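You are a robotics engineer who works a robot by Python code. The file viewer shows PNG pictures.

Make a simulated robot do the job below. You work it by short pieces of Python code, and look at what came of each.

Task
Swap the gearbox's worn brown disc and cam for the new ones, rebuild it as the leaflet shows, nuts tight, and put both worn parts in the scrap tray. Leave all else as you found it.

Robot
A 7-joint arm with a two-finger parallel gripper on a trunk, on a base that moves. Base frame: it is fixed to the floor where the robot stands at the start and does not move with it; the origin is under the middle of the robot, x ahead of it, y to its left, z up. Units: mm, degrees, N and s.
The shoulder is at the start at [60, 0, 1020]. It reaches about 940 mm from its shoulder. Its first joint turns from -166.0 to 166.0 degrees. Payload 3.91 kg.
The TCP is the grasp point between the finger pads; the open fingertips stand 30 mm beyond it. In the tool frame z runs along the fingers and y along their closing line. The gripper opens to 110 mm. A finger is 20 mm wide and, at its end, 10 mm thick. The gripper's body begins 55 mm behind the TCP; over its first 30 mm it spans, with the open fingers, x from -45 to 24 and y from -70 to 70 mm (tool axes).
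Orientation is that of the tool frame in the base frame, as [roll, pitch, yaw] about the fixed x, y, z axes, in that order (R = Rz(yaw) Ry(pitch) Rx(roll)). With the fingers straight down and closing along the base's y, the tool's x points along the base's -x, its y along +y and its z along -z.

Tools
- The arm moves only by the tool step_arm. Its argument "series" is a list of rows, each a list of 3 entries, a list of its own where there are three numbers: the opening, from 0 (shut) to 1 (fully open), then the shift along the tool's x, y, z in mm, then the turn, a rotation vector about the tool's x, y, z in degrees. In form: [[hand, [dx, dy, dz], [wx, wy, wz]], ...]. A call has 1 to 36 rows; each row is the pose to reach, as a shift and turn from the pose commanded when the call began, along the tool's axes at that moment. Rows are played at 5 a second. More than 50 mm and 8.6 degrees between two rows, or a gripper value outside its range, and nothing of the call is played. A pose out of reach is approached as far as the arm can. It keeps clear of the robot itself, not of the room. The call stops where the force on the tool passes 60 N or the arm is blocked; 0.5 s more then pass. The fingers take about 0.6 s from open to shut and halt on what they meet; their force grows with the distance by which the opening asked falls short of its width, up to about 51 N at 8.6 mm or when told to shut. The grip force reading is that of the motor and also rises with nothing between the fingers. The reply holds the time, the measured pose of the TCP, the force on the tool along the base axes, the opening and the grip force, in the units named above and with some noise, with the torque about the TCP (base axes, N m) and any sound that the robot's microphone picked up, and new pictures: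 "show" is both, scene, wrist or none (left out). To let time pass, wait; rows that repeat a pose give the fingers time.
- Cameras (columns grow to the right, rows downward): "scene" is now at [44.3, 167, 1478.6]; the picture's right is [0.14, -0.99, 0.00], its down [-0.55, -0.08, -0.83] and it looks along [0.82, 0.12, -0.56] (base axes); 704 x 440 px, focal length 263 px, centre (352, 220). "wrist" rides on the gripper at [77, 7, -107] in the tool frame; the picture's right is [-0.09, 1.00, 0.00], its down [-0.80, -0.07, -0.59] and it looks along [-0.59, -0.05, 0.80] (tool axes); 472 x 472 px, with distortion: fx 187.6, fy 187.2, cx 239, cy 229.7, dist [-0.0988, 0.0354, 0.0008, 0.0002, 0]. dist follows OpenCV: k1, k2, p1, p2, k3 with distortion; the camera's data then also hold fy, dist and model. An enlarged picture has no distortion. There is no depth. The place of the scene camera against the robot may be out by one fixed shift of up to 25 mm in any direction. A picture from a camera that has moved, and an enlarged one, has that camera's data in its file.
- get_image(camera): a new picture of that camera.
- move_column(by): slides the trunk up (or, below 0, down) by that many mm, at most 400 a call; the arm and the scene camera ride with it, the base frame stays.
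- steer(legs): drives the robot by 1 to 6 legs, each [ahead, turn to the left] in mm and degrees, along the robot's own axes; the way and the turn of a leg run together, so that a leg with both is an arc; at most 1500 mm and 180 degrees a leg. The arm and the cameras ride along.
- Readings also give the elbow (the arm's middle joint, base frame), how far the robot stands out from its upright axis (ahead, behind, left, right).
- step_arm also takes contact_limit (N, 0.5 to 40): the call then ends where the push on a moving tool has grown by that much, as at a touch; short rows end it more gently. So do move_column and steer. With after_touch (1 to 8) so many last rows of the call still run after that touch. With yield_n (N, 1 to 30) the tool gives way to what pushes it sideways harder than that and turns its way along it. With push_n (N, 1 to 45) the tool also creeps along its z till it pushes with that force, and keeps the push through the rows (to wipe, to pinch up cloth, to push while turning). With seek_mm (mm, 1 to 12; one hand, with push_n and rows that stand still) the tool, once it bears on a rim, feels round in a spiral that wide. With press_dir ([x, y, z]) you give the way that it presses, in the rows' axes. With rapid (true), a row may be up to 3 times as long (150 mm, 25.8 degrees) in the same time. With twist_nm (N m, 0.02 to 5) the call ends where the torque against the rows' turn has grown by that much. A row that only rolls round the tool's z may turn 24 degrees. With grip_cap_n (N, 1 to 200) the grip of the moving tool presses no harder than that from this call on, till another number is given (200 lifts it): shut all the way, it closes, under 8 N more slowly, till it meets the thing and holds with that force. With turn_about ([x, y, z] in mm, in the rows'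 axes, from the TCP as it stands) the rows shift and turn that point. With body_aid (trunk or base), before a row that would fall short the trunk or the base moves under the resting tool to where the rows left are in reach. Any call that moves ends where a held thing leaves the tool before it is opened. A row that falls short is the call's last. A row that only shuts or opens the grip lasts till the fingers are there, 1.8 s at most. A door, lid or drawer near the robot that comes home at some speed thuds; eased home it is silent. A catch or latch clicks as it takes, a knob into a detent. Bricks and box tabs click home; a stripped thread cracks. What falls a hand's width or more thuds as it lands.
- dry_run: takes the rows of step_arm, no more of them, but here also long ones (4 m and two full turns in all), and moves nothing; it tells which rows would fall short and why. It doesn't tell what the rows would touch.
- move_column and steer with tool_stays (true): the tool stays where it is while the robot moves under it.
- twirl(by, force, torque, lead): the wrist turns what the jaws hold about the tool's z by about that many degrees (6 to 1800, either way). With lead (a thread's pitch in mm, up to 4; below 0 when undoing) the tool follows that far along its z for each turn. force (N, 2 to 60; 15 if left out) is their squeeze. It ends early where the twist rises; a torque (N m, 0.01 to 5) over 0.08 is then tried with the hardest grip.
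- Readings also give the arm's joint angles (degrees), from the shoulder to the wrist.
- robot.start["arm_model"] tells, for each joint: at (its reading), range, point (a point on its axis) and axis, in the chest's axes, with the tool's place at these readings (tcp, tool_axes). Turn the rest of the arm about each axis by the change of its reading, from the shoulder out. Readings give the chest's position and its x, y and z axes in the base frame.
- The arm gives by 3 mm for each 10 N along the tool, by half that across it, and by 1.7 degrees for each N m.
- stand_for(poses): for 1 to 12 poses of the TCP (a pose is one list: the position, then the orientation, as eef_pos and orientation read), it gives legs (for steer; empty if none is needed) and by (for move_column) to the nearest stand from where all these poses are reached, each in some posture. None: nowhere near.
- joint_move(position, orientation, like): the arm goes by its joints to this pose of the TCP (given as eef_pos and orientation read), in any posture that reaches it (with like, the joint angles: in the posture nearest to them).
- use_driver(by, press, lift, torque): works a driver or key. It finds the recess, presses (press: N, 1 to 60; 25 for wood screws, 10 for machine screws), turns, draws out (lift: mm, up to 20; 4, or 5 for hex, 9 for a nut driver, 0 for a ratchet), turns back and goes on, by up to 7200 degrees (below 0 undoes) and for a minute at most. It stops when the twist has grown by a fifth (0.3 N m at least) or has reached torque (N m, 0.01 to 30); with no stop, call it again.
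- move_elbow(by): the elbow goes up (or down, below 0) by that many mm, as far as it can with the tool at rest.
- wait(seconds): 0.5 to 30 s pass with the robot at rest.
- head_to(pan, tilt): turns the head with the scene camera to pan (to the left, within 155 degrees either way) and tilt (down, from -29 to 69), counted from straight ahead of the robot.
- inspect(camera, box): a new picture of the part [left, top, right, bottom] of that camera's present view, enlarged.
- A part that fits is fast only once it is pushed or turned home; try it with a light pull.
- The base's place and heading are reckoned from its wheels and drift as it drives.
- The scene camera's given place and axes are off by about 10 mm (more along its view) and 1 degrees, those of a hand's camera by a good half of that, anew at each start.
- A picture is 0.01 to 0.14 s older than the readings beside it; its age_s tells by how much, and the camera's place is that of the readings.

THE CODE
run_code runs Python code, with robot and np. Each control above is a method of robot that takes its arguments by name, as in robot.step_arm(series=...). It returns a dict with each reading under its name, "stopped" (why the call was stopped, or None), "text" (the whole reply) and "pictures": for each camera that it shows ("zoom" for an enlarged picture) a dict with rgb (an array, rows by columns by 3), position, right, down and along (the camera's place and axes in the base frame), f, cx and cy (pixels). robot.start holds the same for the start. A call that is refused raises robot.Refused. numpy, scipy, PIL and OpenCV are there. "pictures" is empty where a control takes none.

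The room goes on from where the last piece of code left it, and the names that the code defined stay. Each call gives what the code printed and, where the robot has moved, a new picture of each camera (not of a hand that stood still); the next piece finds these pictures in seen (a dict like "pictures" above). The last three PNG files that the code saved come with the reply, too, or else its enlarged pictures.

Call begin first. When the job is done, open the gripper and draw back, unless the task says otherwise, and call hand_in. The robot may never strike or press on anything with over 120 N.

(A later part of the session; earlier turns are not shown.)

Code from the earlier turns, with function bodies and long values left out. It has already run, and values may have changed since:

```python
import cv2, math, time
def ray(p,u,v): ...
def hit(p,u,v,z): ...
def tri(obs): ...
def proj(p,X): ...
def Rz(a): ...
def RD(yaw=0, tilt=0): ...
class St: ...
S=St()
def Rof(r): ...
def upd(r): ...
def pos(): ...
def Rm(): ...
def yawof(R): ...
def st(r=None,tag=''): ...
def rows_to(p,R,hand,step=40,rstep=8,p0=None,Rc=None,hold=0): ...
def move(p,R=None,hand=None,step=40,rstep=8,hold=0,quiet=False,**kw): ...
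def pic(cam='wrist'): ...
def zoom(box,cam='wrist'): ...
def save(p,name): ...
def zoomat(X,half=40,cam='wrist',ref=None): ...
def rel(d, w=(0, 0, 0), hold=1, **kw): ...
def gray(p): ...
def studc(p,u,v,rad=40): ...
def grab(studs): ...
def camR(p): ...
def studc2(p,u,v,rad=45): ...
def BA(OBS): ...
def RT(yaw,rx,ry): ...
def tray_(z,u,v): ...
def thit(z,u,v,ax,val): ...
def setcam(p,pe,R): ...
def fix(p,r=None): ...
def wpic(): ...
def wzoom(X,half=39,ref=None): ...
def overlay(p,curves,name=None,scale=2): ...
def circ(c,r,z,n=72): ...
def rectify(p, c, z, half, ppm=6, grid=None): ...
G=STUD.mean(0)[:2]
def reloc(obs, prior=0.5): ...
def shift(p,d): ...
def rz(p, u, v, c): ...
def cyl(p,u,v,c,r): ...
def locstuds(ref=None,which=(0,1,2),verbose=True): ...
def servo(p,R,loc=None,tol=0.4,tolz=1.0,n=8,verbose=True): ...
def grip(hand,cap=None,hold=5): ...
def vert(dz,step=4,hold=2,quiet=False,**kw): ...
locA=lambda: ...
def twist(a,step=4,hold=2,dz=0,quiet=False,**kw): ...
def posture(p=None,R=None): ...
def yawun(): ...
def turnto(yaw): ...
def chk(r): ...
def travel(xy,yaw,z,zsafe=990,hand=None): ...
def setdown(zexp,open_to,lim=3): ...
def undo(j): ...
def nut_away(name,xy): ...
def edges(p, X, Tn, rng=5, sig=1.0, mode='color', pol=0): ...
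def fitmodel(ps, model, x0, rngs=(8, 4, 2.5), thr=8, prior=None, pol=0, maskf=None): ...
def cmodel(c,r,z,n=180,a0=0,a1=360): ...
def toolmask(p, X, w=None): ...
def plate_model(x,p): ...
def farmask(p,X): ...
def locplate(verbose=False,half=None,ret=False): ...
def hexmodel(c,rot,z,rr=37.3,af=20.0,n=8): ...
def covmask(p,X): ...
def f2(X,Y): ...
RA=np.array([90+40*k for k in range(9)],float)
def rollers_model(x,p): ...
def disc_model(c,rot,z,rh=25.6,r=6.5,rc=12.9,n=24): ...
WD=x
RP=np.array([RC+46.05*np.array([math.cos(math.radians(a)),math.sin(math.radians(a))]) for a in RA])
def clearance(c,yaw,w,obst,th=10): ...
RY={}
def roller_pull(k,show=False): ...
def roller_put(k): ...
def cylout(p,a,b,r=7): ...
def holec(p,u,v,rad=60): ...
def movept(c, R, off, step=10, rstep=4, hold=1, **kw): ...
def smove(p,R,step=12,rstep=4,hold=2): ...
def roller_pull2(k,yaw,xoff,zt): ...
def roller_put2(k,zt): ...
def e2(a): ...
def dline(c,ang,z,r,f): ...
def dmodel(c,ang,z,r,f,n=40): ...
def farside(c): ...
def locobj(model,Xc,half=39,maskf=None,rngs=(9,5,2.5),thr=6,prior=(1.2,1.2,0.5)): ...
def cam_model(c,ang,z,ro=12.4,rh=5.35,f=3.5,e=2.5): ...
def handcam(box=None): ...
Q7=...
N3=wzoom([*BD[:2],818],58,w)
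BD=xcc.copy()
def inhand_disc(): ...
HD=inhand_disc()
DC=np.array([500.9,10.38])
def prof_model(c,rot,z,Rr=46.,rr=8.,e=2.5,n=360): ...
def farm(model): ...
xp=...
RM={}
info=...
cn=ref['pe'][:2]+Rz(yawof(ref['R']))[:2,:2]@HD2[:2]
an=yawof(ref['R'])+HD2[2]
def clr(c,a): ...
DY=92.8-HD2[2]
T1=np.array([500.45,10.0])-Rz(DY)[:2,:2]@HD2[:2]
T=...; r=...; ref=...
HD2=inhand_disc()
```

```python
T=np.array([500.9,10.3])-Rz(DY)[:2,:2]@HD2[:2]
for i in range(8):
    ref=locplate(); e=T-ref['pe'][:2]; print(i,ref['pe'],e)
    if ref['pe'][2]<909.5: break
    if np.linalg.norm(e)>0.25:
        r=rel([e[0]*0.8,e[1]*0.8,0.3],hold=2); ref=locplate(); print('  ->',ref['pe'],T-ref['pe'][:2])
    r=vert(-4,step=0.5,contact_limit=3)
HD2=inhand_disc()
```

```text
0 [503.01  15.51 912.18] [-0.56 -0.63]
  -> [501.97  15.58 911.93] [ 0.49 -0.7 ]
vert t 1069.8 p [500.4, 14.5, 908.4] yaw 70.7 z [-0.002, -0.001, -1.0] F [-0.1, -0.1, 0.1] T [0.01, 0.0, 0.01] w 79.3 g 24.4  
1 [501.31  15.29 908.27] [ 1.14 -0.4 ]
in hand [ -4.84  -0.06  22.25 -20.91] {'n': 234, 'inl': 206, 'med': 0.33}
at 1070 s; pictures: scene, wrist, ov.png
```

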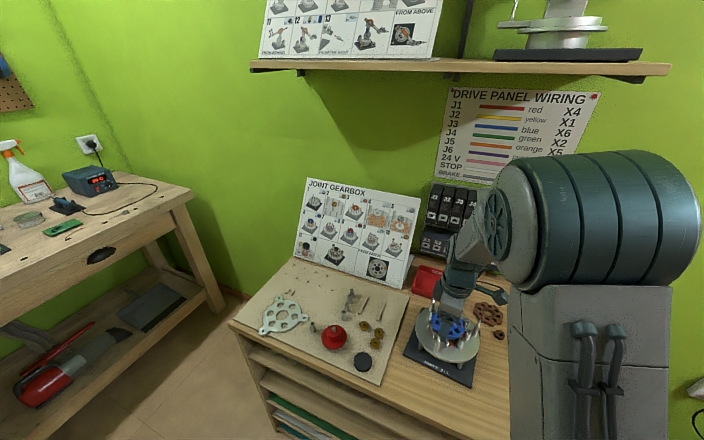

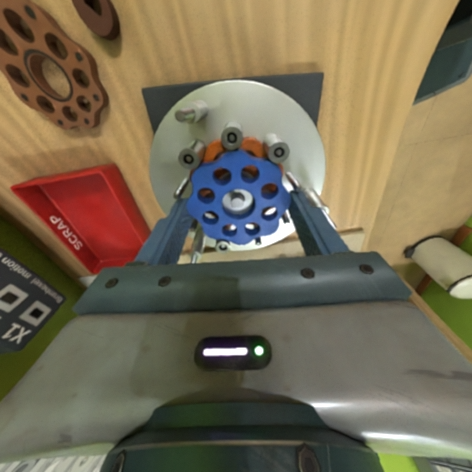

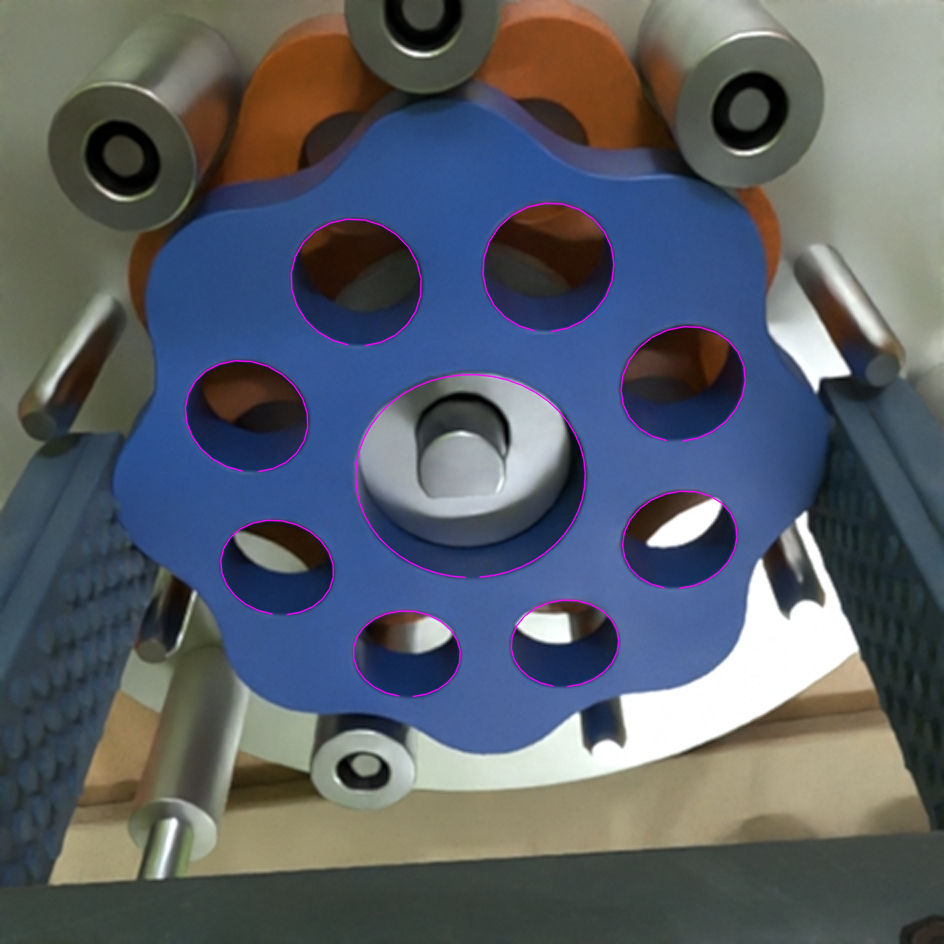

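```python
r=rel([0.7,-0.3,0],hold=2)
r=vert(-10,step=0.6,contact_limit=5)
ref=locplate(True)
if ref['pe'][2]<902.6:
    ref=servo([*(np.array([500.7,10.3])-Rz(70.3)[:2,:2]@HD2[:2]),902.0],RD(70.3),locplate,tol=0.5,tolz=0.8,n=5)
    grip(0.775,hold=3); grip(0.8,hold=2)
    chk(vert(26,step=2,contact_limit=4))
    ref=locplate(True); Q5=wzoom([*G,881],58,ref)
    chk(move([*G,965],Rm(),quiet=True)); travel([560,8],0,965,zsafe=965,hand=0.9)
    ref=locplate(True); Q7=wzoom([*G,870],66,ref)
    x,info=fitmodel([Q5,Q7],lambda x,p:disc_model(x[:2],x[2],x[3],25.56,6.63,0),WD[:4],rngs=(5,2.5,1.5)); print('disc',x,info,WD[:4]); ND=x
    save(rectify(Q7,G,880.8,56,8,10),'top.png')
```

```text
vert t 1074.1 p [503.3, 15.0, 901.8] yaw 70.8 z [-0.002, -0.001, -1.0] F [-0.7, 1.1, 0.5] T [0.01, 0.01, -0.03] w 79.3 g 23.9 STOP:stopped in row 15: the force on the tool changed by as much as was asked; the commanded pose now lies on the row's line, as far along as the tool got 
plate [-0.51 -0.43  0.63] {'n': 182, 'inl': 165, 'med': 0.16} pe [502.94  14.75 902.26]
servo 3 pe [502.36  14.91 902.29] err [-0.08 -0.03 -0.29] rot [0.1  0.28 0.1 ]
grip t 1077.1 p [501.5, 15.0, 901.5] yaw 70.2 z [0.005, -0.002, -1.0] F [0.0, -0.3, -0.7] T [0.0, 0.05, -0.01] w 85.6 g 0.0  
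grip t 1077.9 p [501.5, 15.1, 901.5] yaw 70.2 z [0.005, -0.002, -1.0] F [-0.5, -0.6, 0.2] T [-0.03, -0.03, 0.0] w 87.5 g 0.1  
vert t 1081.1 p [501.5, 14.6, 927.1] yaw 70.2 z [0.005, -0.002, -1.0] F [-0.7, 0.1, 0.3] T [-0.02, 0.01, 0.0] w 87.5 g 0.1  
plate [-0.75 -0.19 -0.22] {'n': 186, 'inl': 162, 'med': 0.25} pe [502.01  14.78 927.  ]
 t 1084.8 p [559.0, 9.2, 964.3] yaw 0.3 z [0.004, -0.005, -1.0] F [0.9, 0.1, 0.4] T [-0.02, -0.01, 0.0] w 98.5 g 0.1  
plate [ 0.15 -0.08  0.65] {'n': 217, 'inl': 191, 'med': 0.23} pe [559.85   8.9  965.7 ]
disc [501.17  10.55   2.4  880.79] {'n': 384, 'inl': 352, 'med': 0.34} [500.73  10.37   2.57 880.77]
at 1085 s; pictures: scene, wrist, top.png
```

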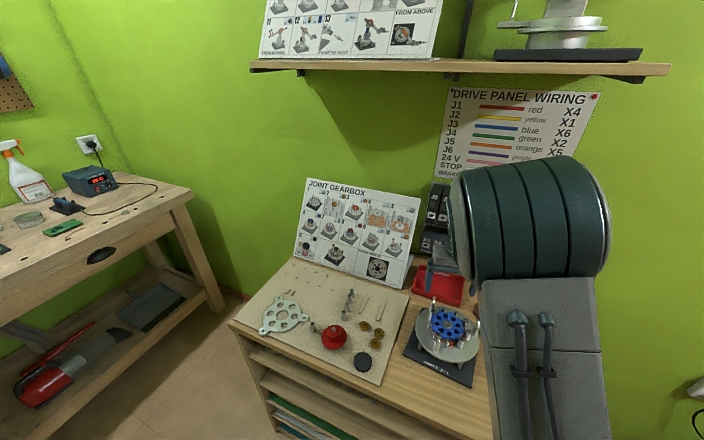

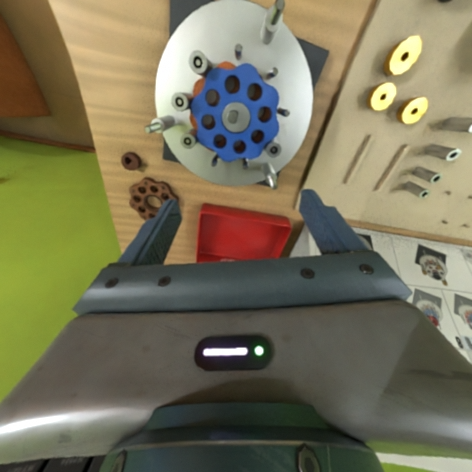

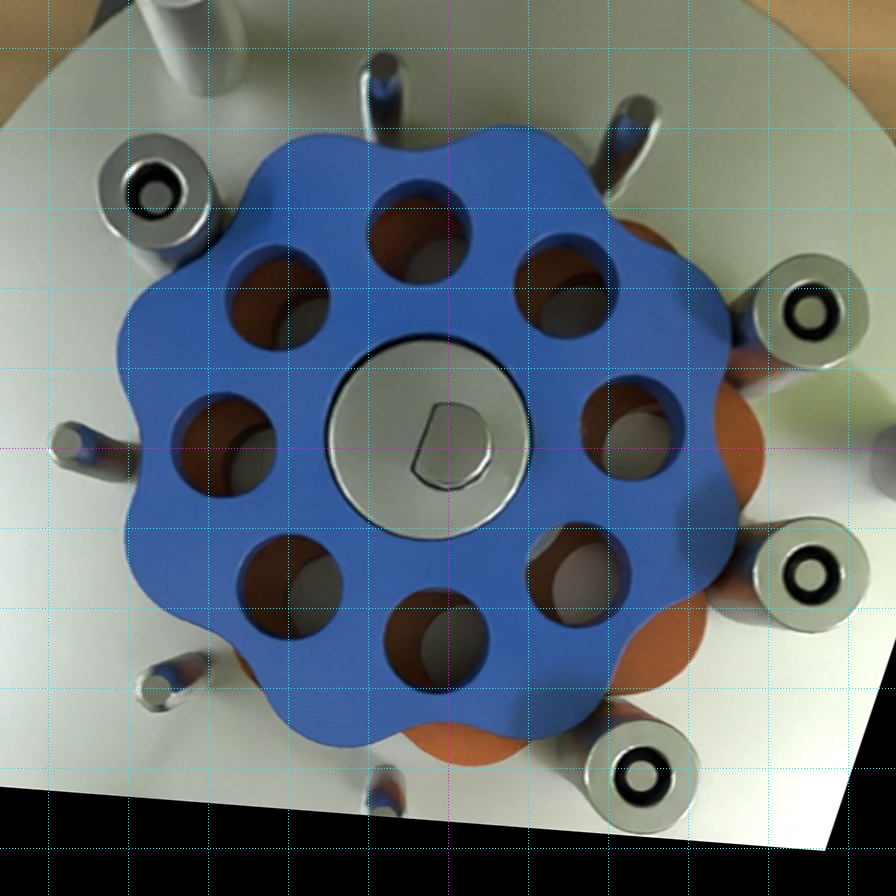

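```python
def ring_model(c,z,ro=6.9,ri=3.65):
    X,N=cmodel(c,ro,z,48); X2,N2=cmodel(c,ri,z,36); return np.vstack([X,X2]),np.vstack([N,N2])
def darkblob(p,X,rad=40):
    u,v=proj(p,X)[0]; g=cv2.GaussianBlur(gray(p),(0,0),2.0)
    yy,xx=np.mgrid[:g.shape[0],:g.shape[1]]; near=np.hypot(xx-u,yy-v)<rad
    th=g[near].min()+0.35*(np.median(g[near])-g[near].min())
    n,lab,stt,cen=cv2.connectedComponentsWithStats(((g<th)&near).astype(np.uint8)); i=1+np.argmax(stt[1:,4])
    return hit(p,*cen[i],X[2])
RZ=839.6
def roller_pick(xy):
    travel(xy,0,885,zsafe=950,hand=0.24)
    w=wpic(); z=wzoom([*xy,RZ],39,w); c=darkblob(z,np.r_[xy,RZ],45)[:2]
    x,info=fitmodel([z],lambda x,p:ring_model(x[:2],RZ),c,rngs=(6,3,2),thr=4); print('roller at',x,info)
    assert np.linalg.norm(x-np.array(xy))<4 and info['inl']>45
    loc=locobj(lambda p:ring_model(x,RZ),np.r_[x,RZ],rngs=(10,5,2.5),thr=4,prior=(1.5,1.5,0.15))
    smove([*x,875],RD(0),step=5)
    ref=servo([*x,874],RD(0),loc,tol=0.6,tolz=1.5,n=4)
    chk(vert(RZ+18-ref['pe'][2],step=2,contact_limit=3,quiet=True))
    ref=servo([*x,RZ+18],RD(0),loc,tol=0.6,tolz=1.0,n=4)
    r=grip(0,36,8); assert 11<r['width']<14.5
    zt=RZ-loc()['pe'][2]
    chk(vert(10,step=2,quiet=True))
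    h=handcam()
    xh,info=fitmodel([h],lambda x,p:ring_model(x[:2],x[2]),[0,0,zt],rngs=(8,4,2),thr=4,prior=[2,2,0.15]); print('in hand',xh,info,zt)
    im=overlay(h,[circ(xh[:2],6.9,xh[2]),circ(xh[:2],3.65,xh[2]),(circ(xh[:2],7,xh[2]-32),(0,255,255))],scale=1)
    return xh,im
RM2={7:(530,281.7),6:(560.5,277.7),1:(592,273.4),0:(613.7,270.9),2:(480.2,359.2)}
xh,im=roller_pick(RM2[7]); save(im,'ov.png')
```

```text
t 1089.5 p [529.7, 282.8, 885.0] yaw 0.1 z [-0.002, -0.0, -1.0] F [-0.4, 0.1, 0.0] T [-0.01, 0.01, -0.02] w 26.7 g 0.1  
roller at [530.63 280.61] {'n': 64, 'inl': 36, 'med': 0.58}
Traceback (most recent call last):
  File "code79", line 29, in <module>
    xh,im=roller_pick(RM2[7]); save(im,'ov.png')
          ~~~~~~~~~~~^^^^^^^^
  File "code79", line 15, in roller_pick
    assert np.linalg.norm(x-np.array(xy))<4 and info['inl']>45
           ^^^^^^^^^^^^^^^^^^^^^^^^^^^^^^^^^^^^^^^^^^^^^^^^^^^
AssertionError
at 1090 s; pictures: scene, wrist, 1448_zoom.png
```

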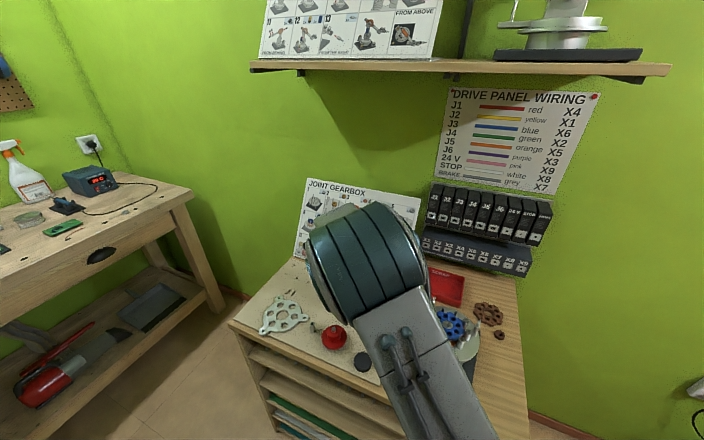

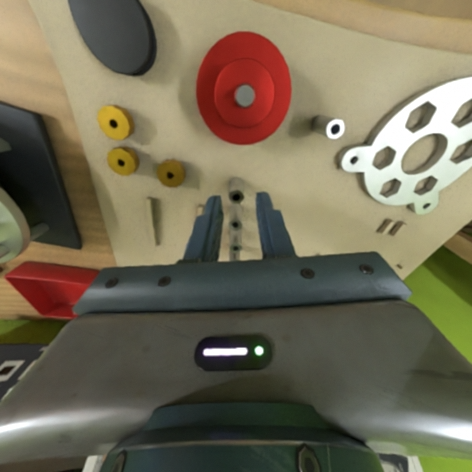

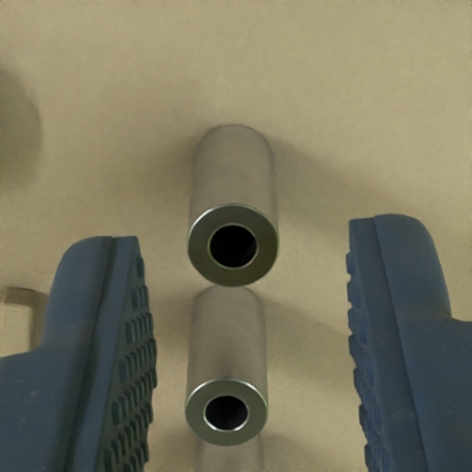

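```python
def roller_pick(xy):
    if np.linalg.norm(pos()-np.r_[xy,885])>5: travel(xy,0,885,zsafe=950,hand=0.24)
    w=wpic(); z=wzoom([*xy,RZ],39,w); c=darkblob(z,np.r_[xy,RZ],45)[:2]
    x,info=fitmodel([z],lambda x,p:ring_model(x[:2],RZ),c,rngs=(6,3,2.5),thr=4); print('roller at',x,info)
    assert np.linalg.norm(x-np.array(xy))<4 and info['med']<1.2 and info['n']>40
    loc=locobj(lambda p:ring_model(x,RZ),np.r_[x,RZ],rngs=(12,6,3),thr=4,prior=(1.5,1.5,0.15))
    smove([*x,875],RD(0),step=5)
    ref=servo([*x,874],RD(0),loc,tol=0.6,tolz=1.5,n=4)
    chk(vert(RZ+18-ref['pe'][2],step=2,contact_limit=3,quiet=True))
    ref=servo([*x,RZ+18],RD(0),loc,tol=0.6,tolz=1.0,n=4)
    r=grip(0,36,8); assert 11<r['width']<14.5
    zt=RZ-loc()['pe'][2]
    chk(vert(10,step=2,quiet=True))
    h=handcam()
    xh,info=fitmodel([h],lambda x,p:ring_model(x[:2],x[2]),[0,0,zt],rngs=(8,4,2.5),thr=4,prior=[2,2,0.15]); print('in hand',xh,info,zt)
    im=overlay(h,[circ(xh[:2],6.9,xh[2]),circ(xh[:2],3.65,xh[2]),(circ(xh[:2],7,xh[2]-32),(0,255,255))],scale=1)
    return xh,im
xh,im=roller_pick(RM2[7]); save(im,'ov.png')
```

```text
roller at [530.63 280.61] {'n': 70, 'inl': 36, 'med': 0.67}
 t 1090.8 p [531.5, 281.8, 873.8] yaw -0.2 z [0.0, 0.0, -1.0] F [0.3, 0.4, 0.4] T [-0.01, 0.0, 0.0] w 26.7 g 0.2  
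servo 2 pe [530.58 280.17 873.95] err [0.05 0.44 0.05] rot [-0.   0.   0.2]
servo 1 pe [530.82 280.05 857.52] err [-0.19  0.55  0.08] rot [-0.   0.   0.2]
grip t 1097.7 p [533.9, 280.9, 853.0] yaw -0.2 z [-0.0, -0.002, -1.0] F [-0.1, 0.8, 0.3] T [0.01, -0.02, 0.03] w 13.0 g 30.5  
in hand [ -0.46  -0.31 -17.35] {'n': 75, 'inl': 51, 'med': 0.28} -18.75926013345918
at 1099 s; pictures: scene, wrist, ov.png
```

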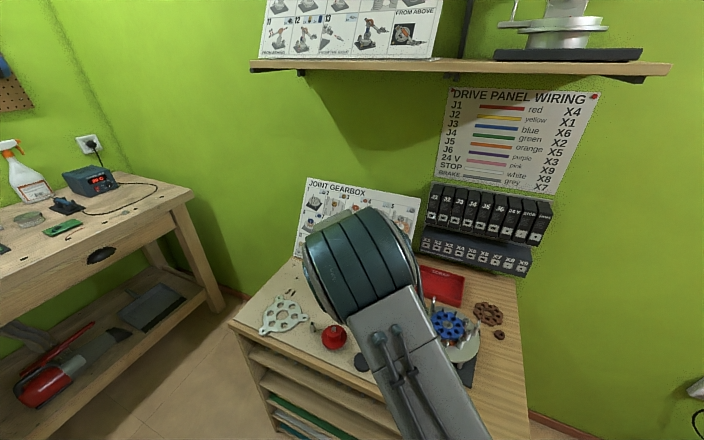

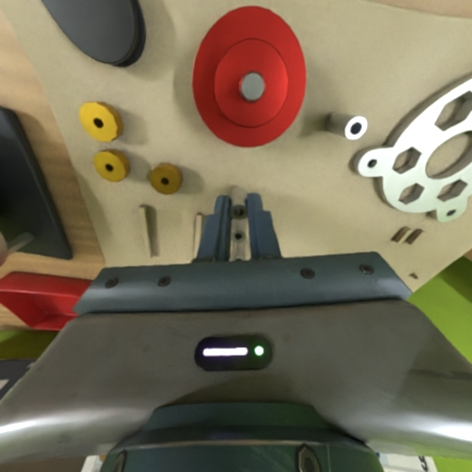

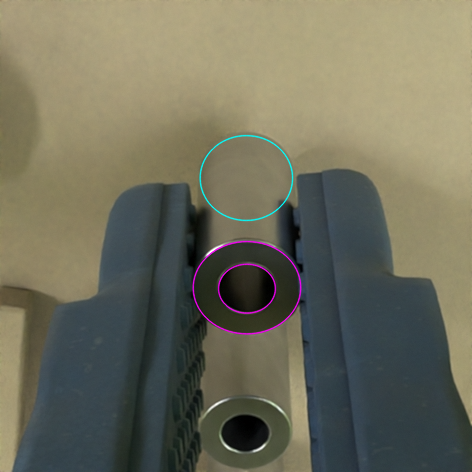

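```python
print(S.pinfo)
zt=-18.76+S.pinfo[0][2]; print(zt)
def inhand_roller(zt):
    h=handcam()
    x,info=fitmodel([h],lambda x,p:ring_model(x[:2],zt,x[2],x[3]),[*darkblob(h,np.array([0,0,zt]),45)[:2],6.9,3.65],rngs=(8,4,2.5),thr=4,prior=[3,3,.1,.1]); print('in hand',x,info,zt)
    im=overlay(h,[circ(x[:2],x[2],zt),circ(x[:2],x[3],zt),(circ(x[:2],7,zt-32),(0,255,255))],scale=1)
    return np.r_[x[:2],zt],im
xh,im=inhand_roller(zt)
def roller_over(k,xh,out=0.3):
    yaw=RY[k]; T=RP[k]+out*e2(RA[k])-Rz(yaw)[:2,:2]@xh[:2]; drop=32-xh[2]
    p=pos(); smove([p[0],p[1],922+drop],Rm(),step=8)
    smove([*T,922+drop],RD(yaw),step=14)
    smove([*T,895+drop],RD(yaw),step=6)
    ref=servo([*T,891+drop],RD(yaw),locplate,tol=0.45,tolz=1.0,n=8)
    return T,drop,ref
T,drop,ref=roller_over(7,xh)
xh2,im2=inhand_roller(zt); save(np.hstack([im,im2]),'ov.png')
zs=zoomat([*RP[7],890],20,'scene'); save(zs,'s.png')
```

```text
(array([-3.88,  0.72,  5.4 ]), {'n': 45, 'inl': 38, 'med': 0.24})
-13.360000000000001
in hand [-2.48  2.51  6.07  3.87] {'n': 29, 'inl': 12, 'med': 0.89} -13.360000000000001
 t 1102.1 p [533.4, 279.8, 954.5] yaw -0.1 z [-0.002, -0.002, -1.0] F [0.2, -0.2, 0.3] T [-0.02, -0.01, 0.0] w 0.7 g 0.0 STOP:stopped in row 13: the held thing left the tool; the commanded pose is now the measured one 
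Traceback (most recent call last):
  File "code81", line 12, in roller_over
    p=pos(); smove([p[0],p[1],922+drop],Rm(),step=8)
             ~~~~~^^^^^^^^^^^^^^^^^^^^^^^^^^^^^^^^^^
  File "code56", line 7, in smove
    return movept(p,R,np.zeros(3),step,rstep,hold)
  File "code54", line 12, in movept
    r=upd(robot.step_arm(series=rows+[rows[-1]]*hold,**kw)); st(r); return chk(r)
                                                                           ~~~^^^
  File "code31", line 12, in chk
    if r['stopped']: raise RuntimeError(r['stopped'])
                     ^^^^^^^^^^^^^^^^^^^^^^^^^^^^^^^^
RuntimeError: stopped in row 13: the held thing left the tool; the commanded pose is now the measured one
at 1102 s; pictures: scene, wrist, 1473_zoom.png
```

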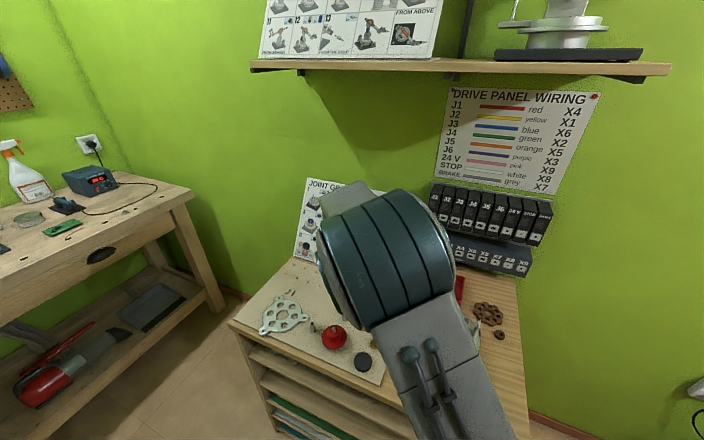

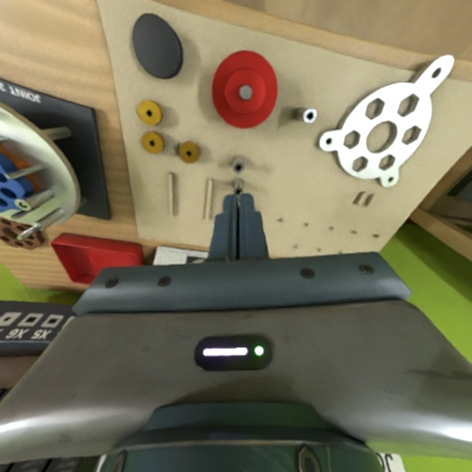

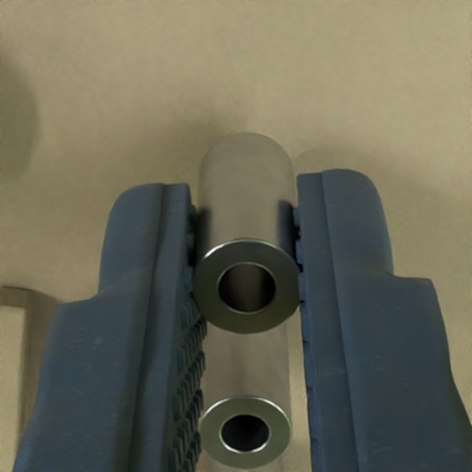

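```python
print(S.last['text'][-260:])
grip(0.9,hold=3)
chk(move([590,290,950],RD(0),hold=3))
w=wpic(); z=wzoom([560,290,830],70,w)
save(rectify(z,[560,290],RZ,95,4.5,20),'top.png'); save(z,'z.png')
```

```text
336.0, 258.0]
chest position: [0.1, -1.1, 1019.3]
chest axes: [[1.0, 0.0, -0.0002], [0.0, 1.0, -0.0003], [0.0002, 0.0003, 1.0]]
head pan, tilt: [8.0, 33.8]
heard: thud
stopped in row 13: the held thing left the tool; the commanded pose is now the measured one
grip t 1103.5 p [533.5, 279.1, 953.6] yaw -0.1 z [-0.0, -0.002, -1.0] F [0.4, 0.7, 0.0] T [0.03, -0.02, -0.03] w 99.1 g 0.1  
 t 1104.6 p [589.0, 289.6, 952.5] yaw -0.1 z [-0.002, -0.002, -1.0] F [0.2, -0.2, -1.2] T [0.0, 0.0, -0.02] w 99.1 g 0.1
at 1105 s; pictures: scene, wrist, top.png, z.png
```

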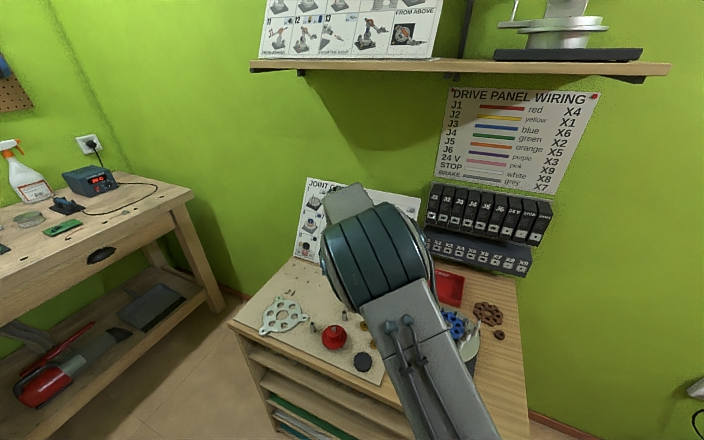

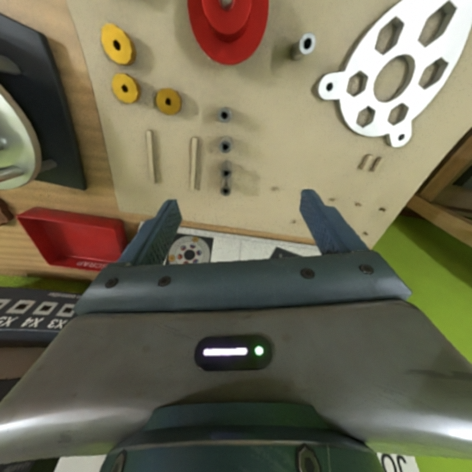

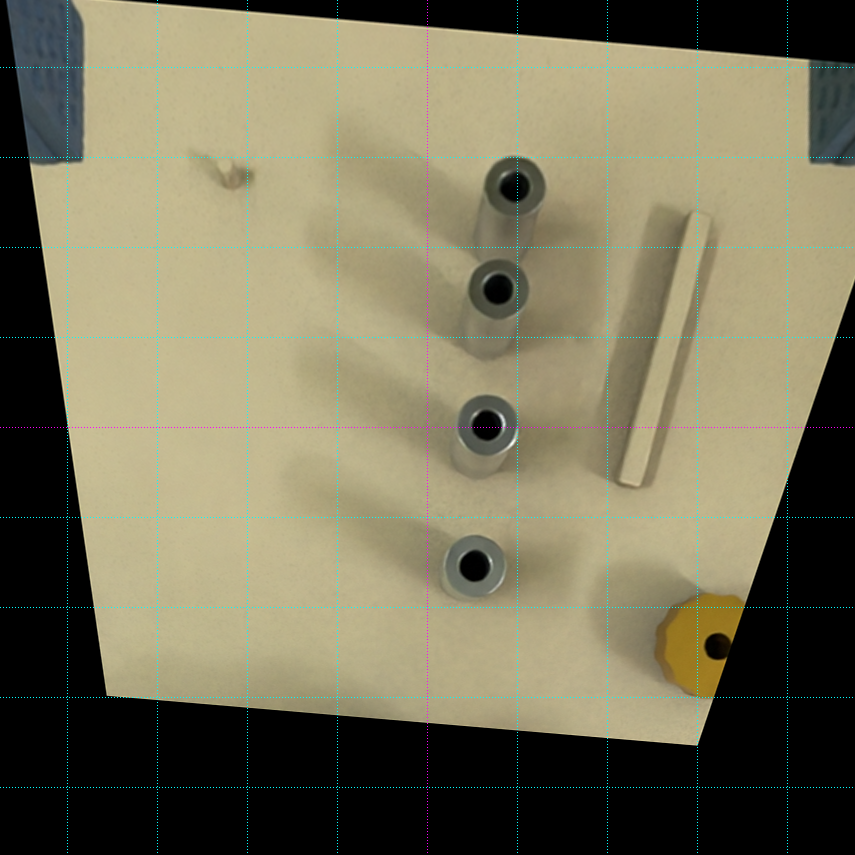

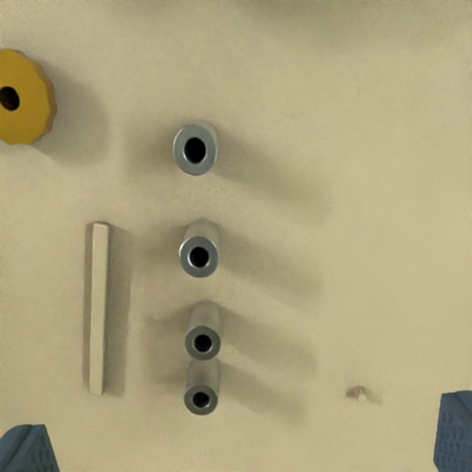

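```python
def locring(c):
    def loc():
        ref=wpic(); z=wzoom(np.r_[c,RZ],39,ref); c0=darkblob(z,np.r_[c,RZ],42)[:2]
        x,info=fitmodel([z],lambda x,p:ring_model(x[:2],RZ,x[2],x[3]),[*c0,6.9,3.65],rngs=(7,4,2.5),thr=4,prior=[3,3,.1,.1]); S.pinfo=(x.round(2),info); S.pz=z
        return shift(ref,np.r_[np.array(c)-x[:2],0])
    return loc
def roller_approach(xy):
    travel(xy,0,885,zsafe=945,hand=0.22)
    loc=locring(np.array(xy)); loc(); print(S.pinfo); x=S.pinfo[0][:2]
    assert np.linalg.norm(x-np.array(xy))<4 and S.pinfo[1]['med']<1.2
    loc=locring(x)
    smove([*x,875],RD(0),step=5)
    ref=servo([*x,874],RD(0),loc,tol=0.6,tolz=1.5,n=4)
    chk(vert(RZ+17-ref['pe'][2],step=2,contact_limit=3,quiet=True))
    ref=servo([*x,RZ+17],RD(0),loc,tol=0.6,tolz=1.2,n=5); print(S.pinfo)
    return x,loc
x,loc=roller_approach((529.2,279.5))
res=[]
for i in range(8):
    r=upd(robot.step_arm(series=[[0,[0,0,0],[0,0,0]]]*7,grip_cap_n=20)); S.hand=0
    w1,g1=r['width'],r['grasp_force']
    r=twist(8,step=2,hold=1,quiet=True); w2,g2=r['width'],r['grasp_force']
    print(i*8,w1,g1,'after turn',w2,g2,r['ft_force'])
    S.hand=0.18; upd(robot.step_arm(series=[[S.hand,[0,0,0],[0,0,0]]]*3))
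    twist(-8,step=4,hold=1,quiet=True)
h=handcam()
```

```text
t 1108.1 p [530.2, 278.5, 883.7] yaw 0.2 z [-0.005, -0.002, -1.0] F [-1.1, -0.4, 0.3] T [0.02, 0.0, -0.04] w 23.9 g 0.1  
(array([529.52, 279.24,   6.74,   3.44]), {'n': 88, 'inl': 72, 'med': 0.17})
 t 1109.0 p [529.2, 279.3, 875.3] yaw -0.2 z [0.002, -0.002, -1.0] F [-0.2, -0.2, 1.2] T [-0.01, 0.02, -0.02] w 23.9 g 0.1  
servo 1 pe [528.96 279.32 873.93] err [ 0.56 -0.08  0.07] rot [-0.1  0.2 -0.1]
servo 2 pe [529.32 279.33 857.21] err [ 0.2  -0.09 -0.61] rot [-0.1  0.1  0.2]
(array([529.72, 279.63,   6.67,   3.49]), {'n': 82, 'inl': 60, 'med': 0.28})
0 12.5 16.8 after turn 12.5 16.9 [-0.3, -0.1, 0.0]
8 12.4 18.1 after turn 12.4 17.8 [-0.5, -0.5, 0.3]
16 12.3 17.2 after turn 12.3 16.7 [0.2, -0.1, 0.8]
24 12.5 17.2 after turn 12.5 16.8 [0.1, 0.1, 3.7]
32 12.4 16.9 after turn 12.4 16.9 [0.2, 0.0, 0.5]
40 12.5 16.4 after turn 12.5 16.7 [0.3, 0.1, 0.4]
48 12.4 17.0 after turn 12.4 16.5 [-0.5, 0.6, -0.5]
56 12.7 18.0 after turn 12.7 18.4 [0.2, -0.5, 0.7]
at 1153 s; pictures: scene, wrist, 1497_zoom.png, 1500_zoom.png, 1533_zoom.png
```

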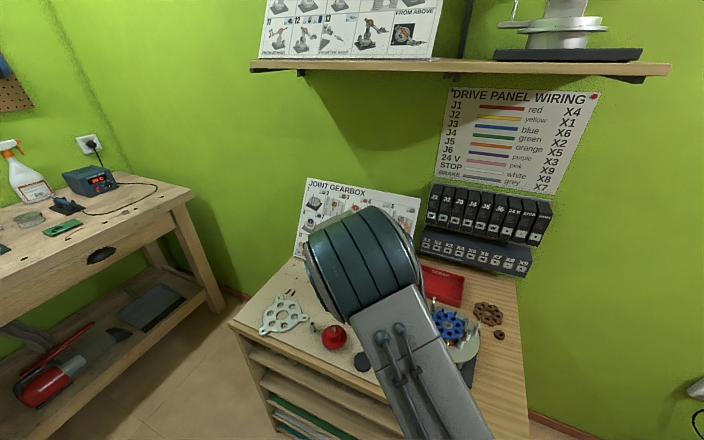

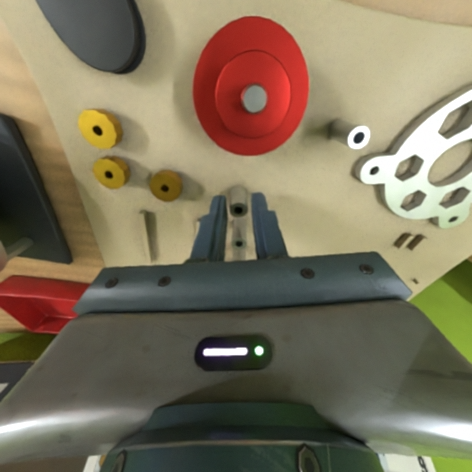

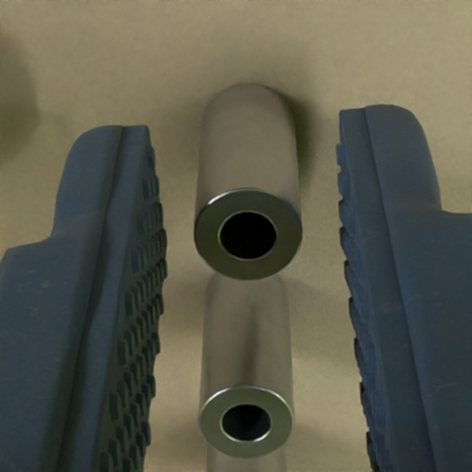

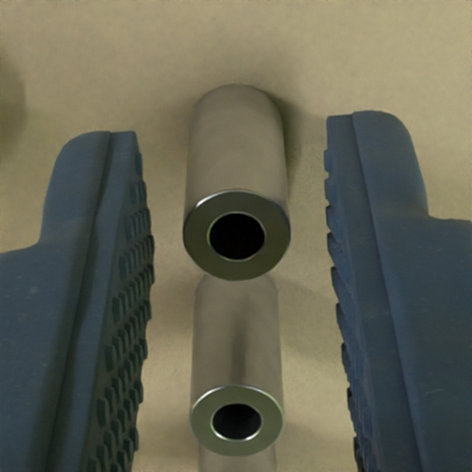

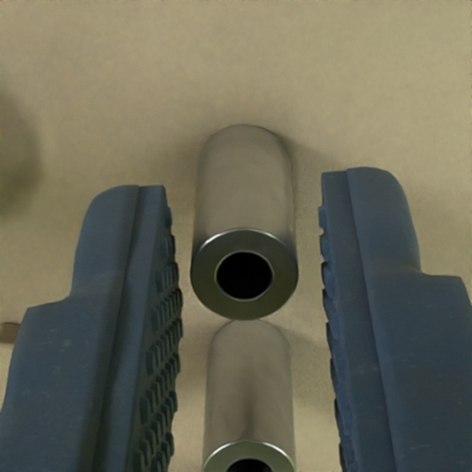

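```python
def shake(n=3,amp=12):
    rows=[]
    for i in range(n):
        rows+=[[S.hand,[0,0,-amp],[0,0,0]]]*2+[[S.hand,[0,0,0],[0,0,0]]]*2
    r=upd(robot.step_arm(series=rows)); return r
def ringtop():
    h=handcam(); c=darkblob(h,np.array([0,0,-17.]),40); return c[:2].round(2),h
r=grip(0,20,7)
chk(vert(3,step=1,quiet=True)); print(ringtop()[0])
for i in range(5):
    r=shake(8); print(r['clock'],r['width'],r['grasp_force'],r['stopped'],ringtop()[0])
    if r['stopped']: break
```

```text
grip t 1154.7 p [527.9, 278.5, 856.7] yaw -0.0 z [0.005, -0.002, -1.0] F [-0.3, 0.3, -0.1] T [-0.02, 0.01, -0.04] w 12.5 g 17.4  
[-2.35 -0.01]
1162.4 12.5 16.7 None [-2.35 -0.01]
1169.2 12.5 17.3 None [-2.31 -0.02]
1176.0 12.5 17.1 None [-2.29 -0.01]
1182.6 12.5 16.9 None [-1.93 -0.06]
1189.2 12.5 16.5 None [-2.28 -0.02]
at 1189 s; pictures: scene, wrist, 1543_zoom.png, 1545_zoom.png, 1547_zoom.png
```

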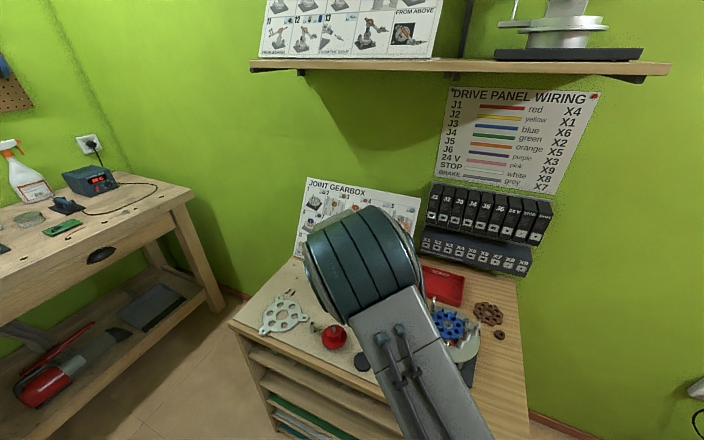

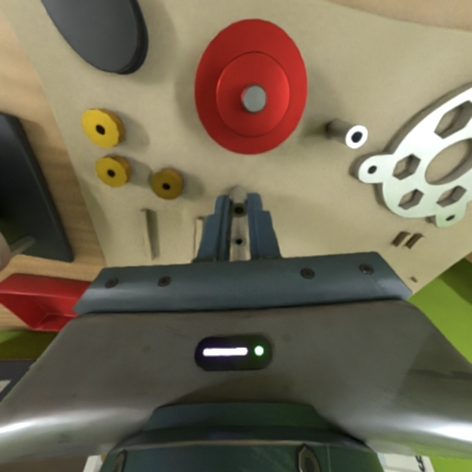

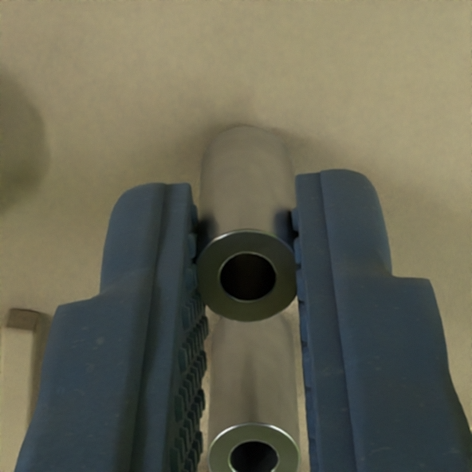

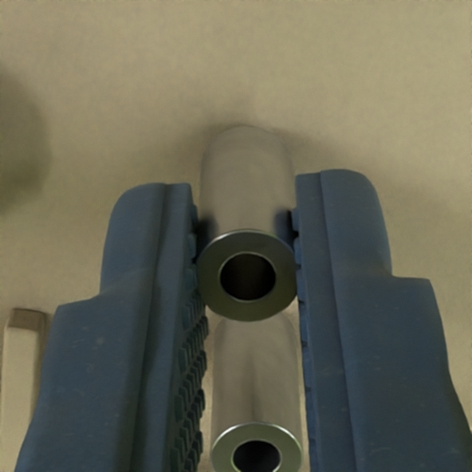

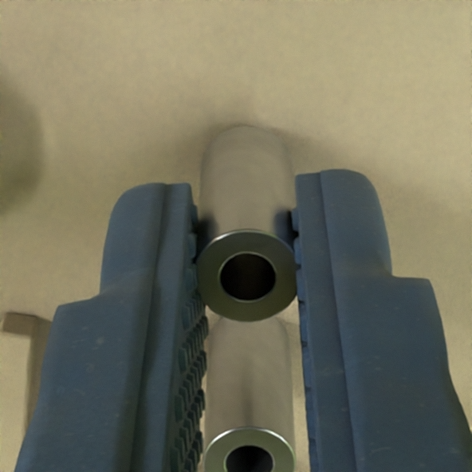

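```python
def inhand_roller(zt):
    h=handcam(); best=None
    for x0 in (-4,-2,0,2):
        x,info=fitmodel([h],lambda x,p:ring_model(x[:2],zt,x[2],x[3]),[x0,0,6.75,3.5],rngs=(8,4,2.5),thr=4,prior=[3,.5,.1,.1])
        if best is None or info['inl']>best[1]['inl']: best=(x,info)
    x,info=best; print('in hand',x,info,zt)
    im=overlay(h,[circ(x[:2],x[2],zt),circ(x[:2],x[3],zt),(circ(x[:2],7,zt-32),(0,255,255))],scale=1)
    return np.r_[x[:2],zt],im
zt=-17.3
xh,im=inhand_roller(zt)
def roller_over(k,xh,out=0.3):
    yaw=RY[k]; T=RP[k]+out*e2(RA[k])-Rz(yaw)[:2,:2]@xh[:2]; drop=32-xh[2]
    p=pos(); smove([p[0],p[1],919+drop],Rm(),step=5)
    upd(robot.wait(seconds=1)); st()
    smove([*T,919+drop],RD(yaw),step=12)
    smove([*T,895+drop],RD(yaw),step=6)
    ref=servo([*T,891+drop],RD(yaw),locplate,tol=0.45,tolz=1.0,n=8)
    return T,drop,ref
T,drop,ref=roller_over(7,xh)
xh2,im2=inhand_roller(zt); save(np.hstack([im,im2]),'ov.png')
```

```text
in hand [-2.1  -0.05  6.63  3.52] {'n': 82, 'inl': 59, 'med': 0.27} -17.3
 t 1194.1 p [528.2, 279.3, 967.7] yaw -0.0 z [0.005, -0.002, -1.0] F [0.3, -0.5, 0.4] T [0.0, -0.04, -0.02] w 12.5 g 16.9  
 t 1195.1 p [528.2, 279.2, 967.5] yaw -0.0 z [0.005, -0.002, -1.0] F [-0.4, -0.7, -0.1] T [0.02, -0.02, 0.01] w 12.5 g 16.7  
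 t 1200.0 p [547.0, 16.8, 968.4] yaw 29.8 z [-0.001, 0.005, -1.0] F [-0.1, -0.2, -0.1] T [0.0, -0.01, 0.02] w 12.5 g 17.3  
 t 1201.5 p [547.2, 17.9, 943.5] yaw 30.4 z [-0.002, -0.003, -1.0] F [-0.1, 0.3, 0.0] T [0.0, -0.01, 0.01] w 12.5 g 17.2  
servo 6 pe [547.31  17.28 939.75] err [ 0.02 -0.21  0.55] rot [-0.04 -0.14 -0.1 ]
in hand [-2.18 -0.08  6.72  3.46] {'n': 82, 'inl': 59, 'med': 0.33} -17.3
at 1206 s; pictures: scene, wrist, ov.png
```

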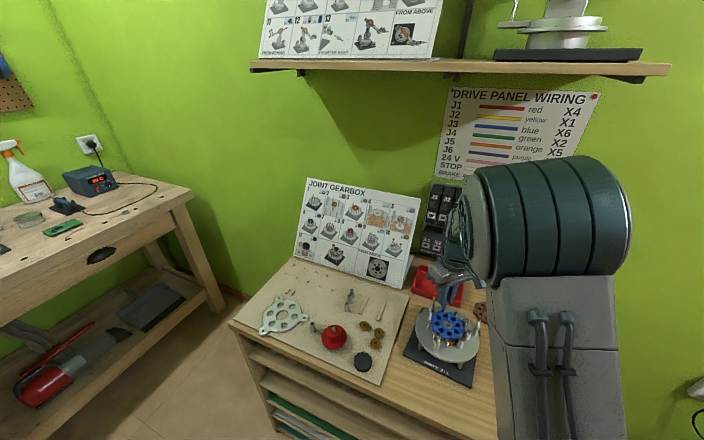

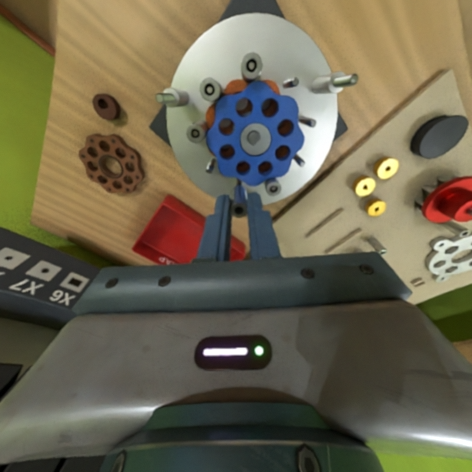

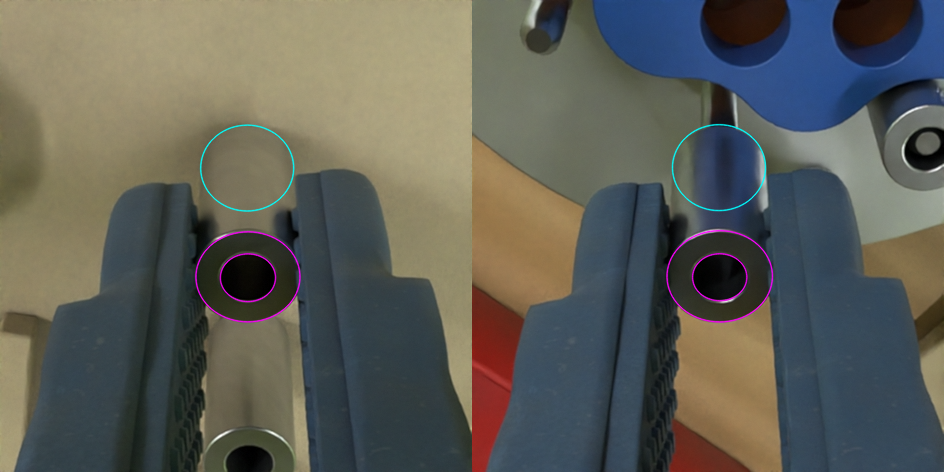

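```python
def roller_insert(k,T,drop,ref):
    for att in range(6):
        r=vert(912.0-ref['pe'][2],step=0.9,contact_limit=3.5)
        ref=locplate(); zb=ref['pe'][2]-drop; print('  bottom at',round(zb,1),'off',ref['pe'][:2]-T)
        if ref['pe'][2]<913.2: break
        chk(vert(1.5,step=1,quiet=True))
        if zb<884:
            T=T+0.3*e2(RA[k])
        ref=servo([*T,ref['pe'][2]+1.5],Rm(),locplate,tol=0.35,tolz=1.0,n=5)
    else: raise RuntimeError('not in')
    grip(0.155,hold=3); grip(0.19,hold=2)
    chk(vert(22,step=3,contact_limit=4,quiet=True))
    ref=locplate(); z=wzoom([*RP[k],888],39,ref)
    return overlay(z,[circ(RP[k],7,888.6)],scale=1)
im=roller_insert(7,T,drop,ref); save(im,'ov.png')
```

```text
vert t 1212.6 p [547.8, 17.5, 910.8] yaw 30.1 z [-0.002, 0.001, -1.0] F [-0.6, -1.4, -0.5] T [-0.02, 0.01, 0.01] w 12.5 g 17.6  
  bottom at 862.9 off [-0.62  0.26]
grip t 1213.6 p [547.9, 17.6, 910.7] yaw 30.1 z [-0.002, 0.001, -1.0] F [-0.1, -0.8, 0.1] T [-0.02, -0.02, -0.01] w 17.4 g 0.0  
grip t 1214.2 p [548.0, 17.6, 910.6] yaw 30.1 z [-0.002, -0.001, -1.0] F [0.1, 0.4, 0.2] T [0.0, -0.01, 0.01] w 21.4 g 0.2
at 1216 s; pictures: scene, wrist, ov.png
```

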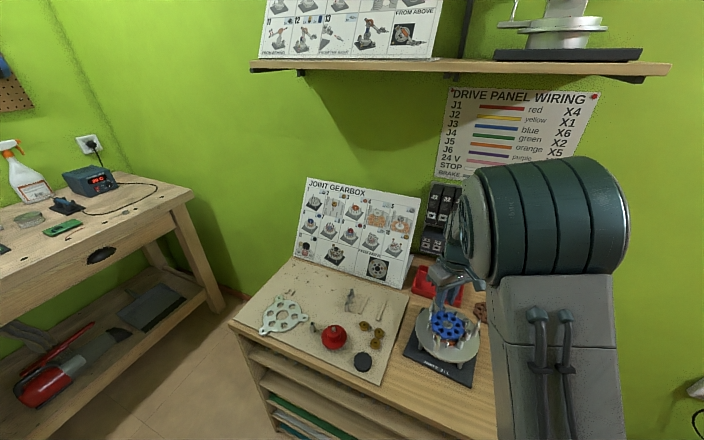

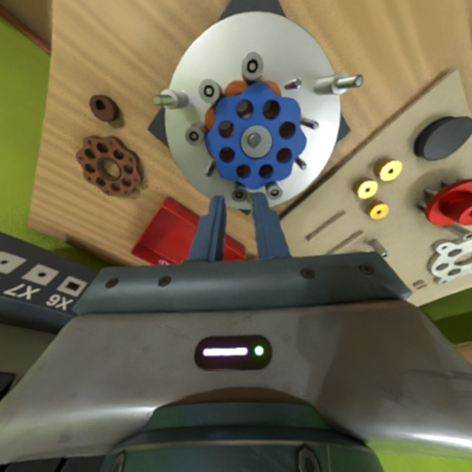

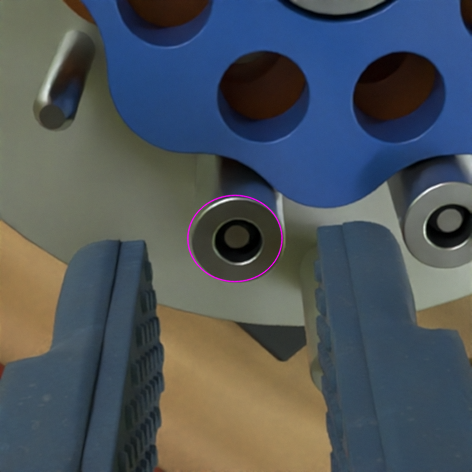

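```python
def roller_pick2(xy):
    x,loc=roller_approach(xy)
    for i in range(8):
        r=upd(robot.step_arm(series=[[0,[0,0,0],[0,0,0]]]*7,grip_cap_n=20)); S.hand=0
        print('  width',r['width'],r['grasp_force'])
        assert 11<r['width']<14.5
        if r['width']<=12.55: break
        twist(10,step=2,hold=1,quiet=True)
        S.hand=0.18; upd(robot.step_arm(series=[[S.hand,[0,0,0],[0,0,0]]]*3))
        twist(-10,step=4,hold=1,quiet=True)
    else: raise RuntimeError('no flat')
    zt=RZ-wpic()['pe'][2]
    chk(vert(3,step=1,quiet=True)); r=chk(shake(3)); print('  after test',r['width'],r['grasp_force'])
    return inhand_roller(zt)
def roller_job(xy,k):
    xh,im=roller_pick2(xy)
    T,drop,ref=roller_over(k,xh)
    im2=roller_insert(k,T,drop,ref)
    return np.hstack([im,im2])
im=roller_job((560.5,276.7),6); save(im,'ov.png')
```

```text
t 1220.9 p [562.5, 276.8, 884.2] yaw 0.3 z [0.0, -0.003, -1.0] F [0.0, -0.3, -0.3] T [0.01, -0.02, -0.03] w 24.5 g 0.2  
(array([560.81, 276.96,   6.7 ,   3.43]), {'n': 88, 'inl': 68, 'med': 0.24})
 t 1221.9 p [559.8, 277.1, 874.9] yaw 0.3 z [0.0, -0.003, -1.0] F [-0.8, 0.4, -0.2] T [0.02, 0.0, 0.01] w 24.5 g 0.0  
servo 3 pe [561.28 276.54 874.48] err [-0.47  0.42 -0.48] rot [ 0.2  0.1 -0.3]
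servo 3 pe [561.09 276.52 855.87] err [-0.28  0.44  0.73] rot [-0.2 -0.1  0.2]
(array([560.65, 276.65,   6.63,   3.48]), {'n': 81, 'inl': 63, 'med': 0.24})
  width 12.3 16.4
  after test 12.3 17.0
in hand [-0.33 -0.08  6.71  3.49] {'n': 79, 'inl': 62, 'med': 0.32} -16.36902466376455
 t 1239.3 p [559.4, 277.4, 969.3] yaw -0.2 z [-0.002, 0.003, -1.0] F [0.0, -0.5, -0.5] T [-0.02, 0.02, -0.01] w 12.3 g 16.8  
 t 1240.3 p [559.5, 277.4, 969.2] yaw -0.2 z [-0.002, 0.003, -1.0] F [-0.4, 0.6, -0.2] T [-0.01, 0.0, -0.01] w 12.3 g 16.7  
 t 1245.8 p [540.2, -16.0, 966.9] yaw 40.2 z [0.007, -0.006, -1.0] F [0.2, 0.7, -0.5] T [0.01, -0.03, 0.02] w 12.3 g 16.4  
 t 1247.1 p [541.1, -13.9, 944.9] yaw 40.1 z [-0.003, 0.004, -1.0] F [0.6, 0.6, -0.3] T [0.0, -0.03, 0.01] w 12.3 g 16.5  
servo 4 pe [540.61 -15.1  939.74] err [-0.38  0.12 -0.37] rot [-0.29 -0.12 -0.1 ]
vert t 1256.7 p [540.3, -14.4, 912.1] yaw 40.1 z [-0.003, 0.004, -1.0] F [0.6, -0.2, -0.4] T [0.0, 0.02, 0.01] w 12.3 g 16.9  
  bottom at 864.4 off [-0.42  0.02]
grip t 1257.7 p [540.4, -14.4, 911.7] yaw 40.1 z [-0.003, 0.004, -1.0] F [0.7, 0.4, 0.0] T [-0.01, -0.01, 0.0] w 17.5 g 0.1  
grip t 1258.3 p [540.5, -14.4, 911.6] yaw 40.1 z [-0.003, 0.004, -1.0] F [-0.2, 0.1, 0.1] T [-0.03, 0.02, -0.04] w 21.6 g 0.0
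at 1261 s; pictures: scene, wrist, ov.png
```

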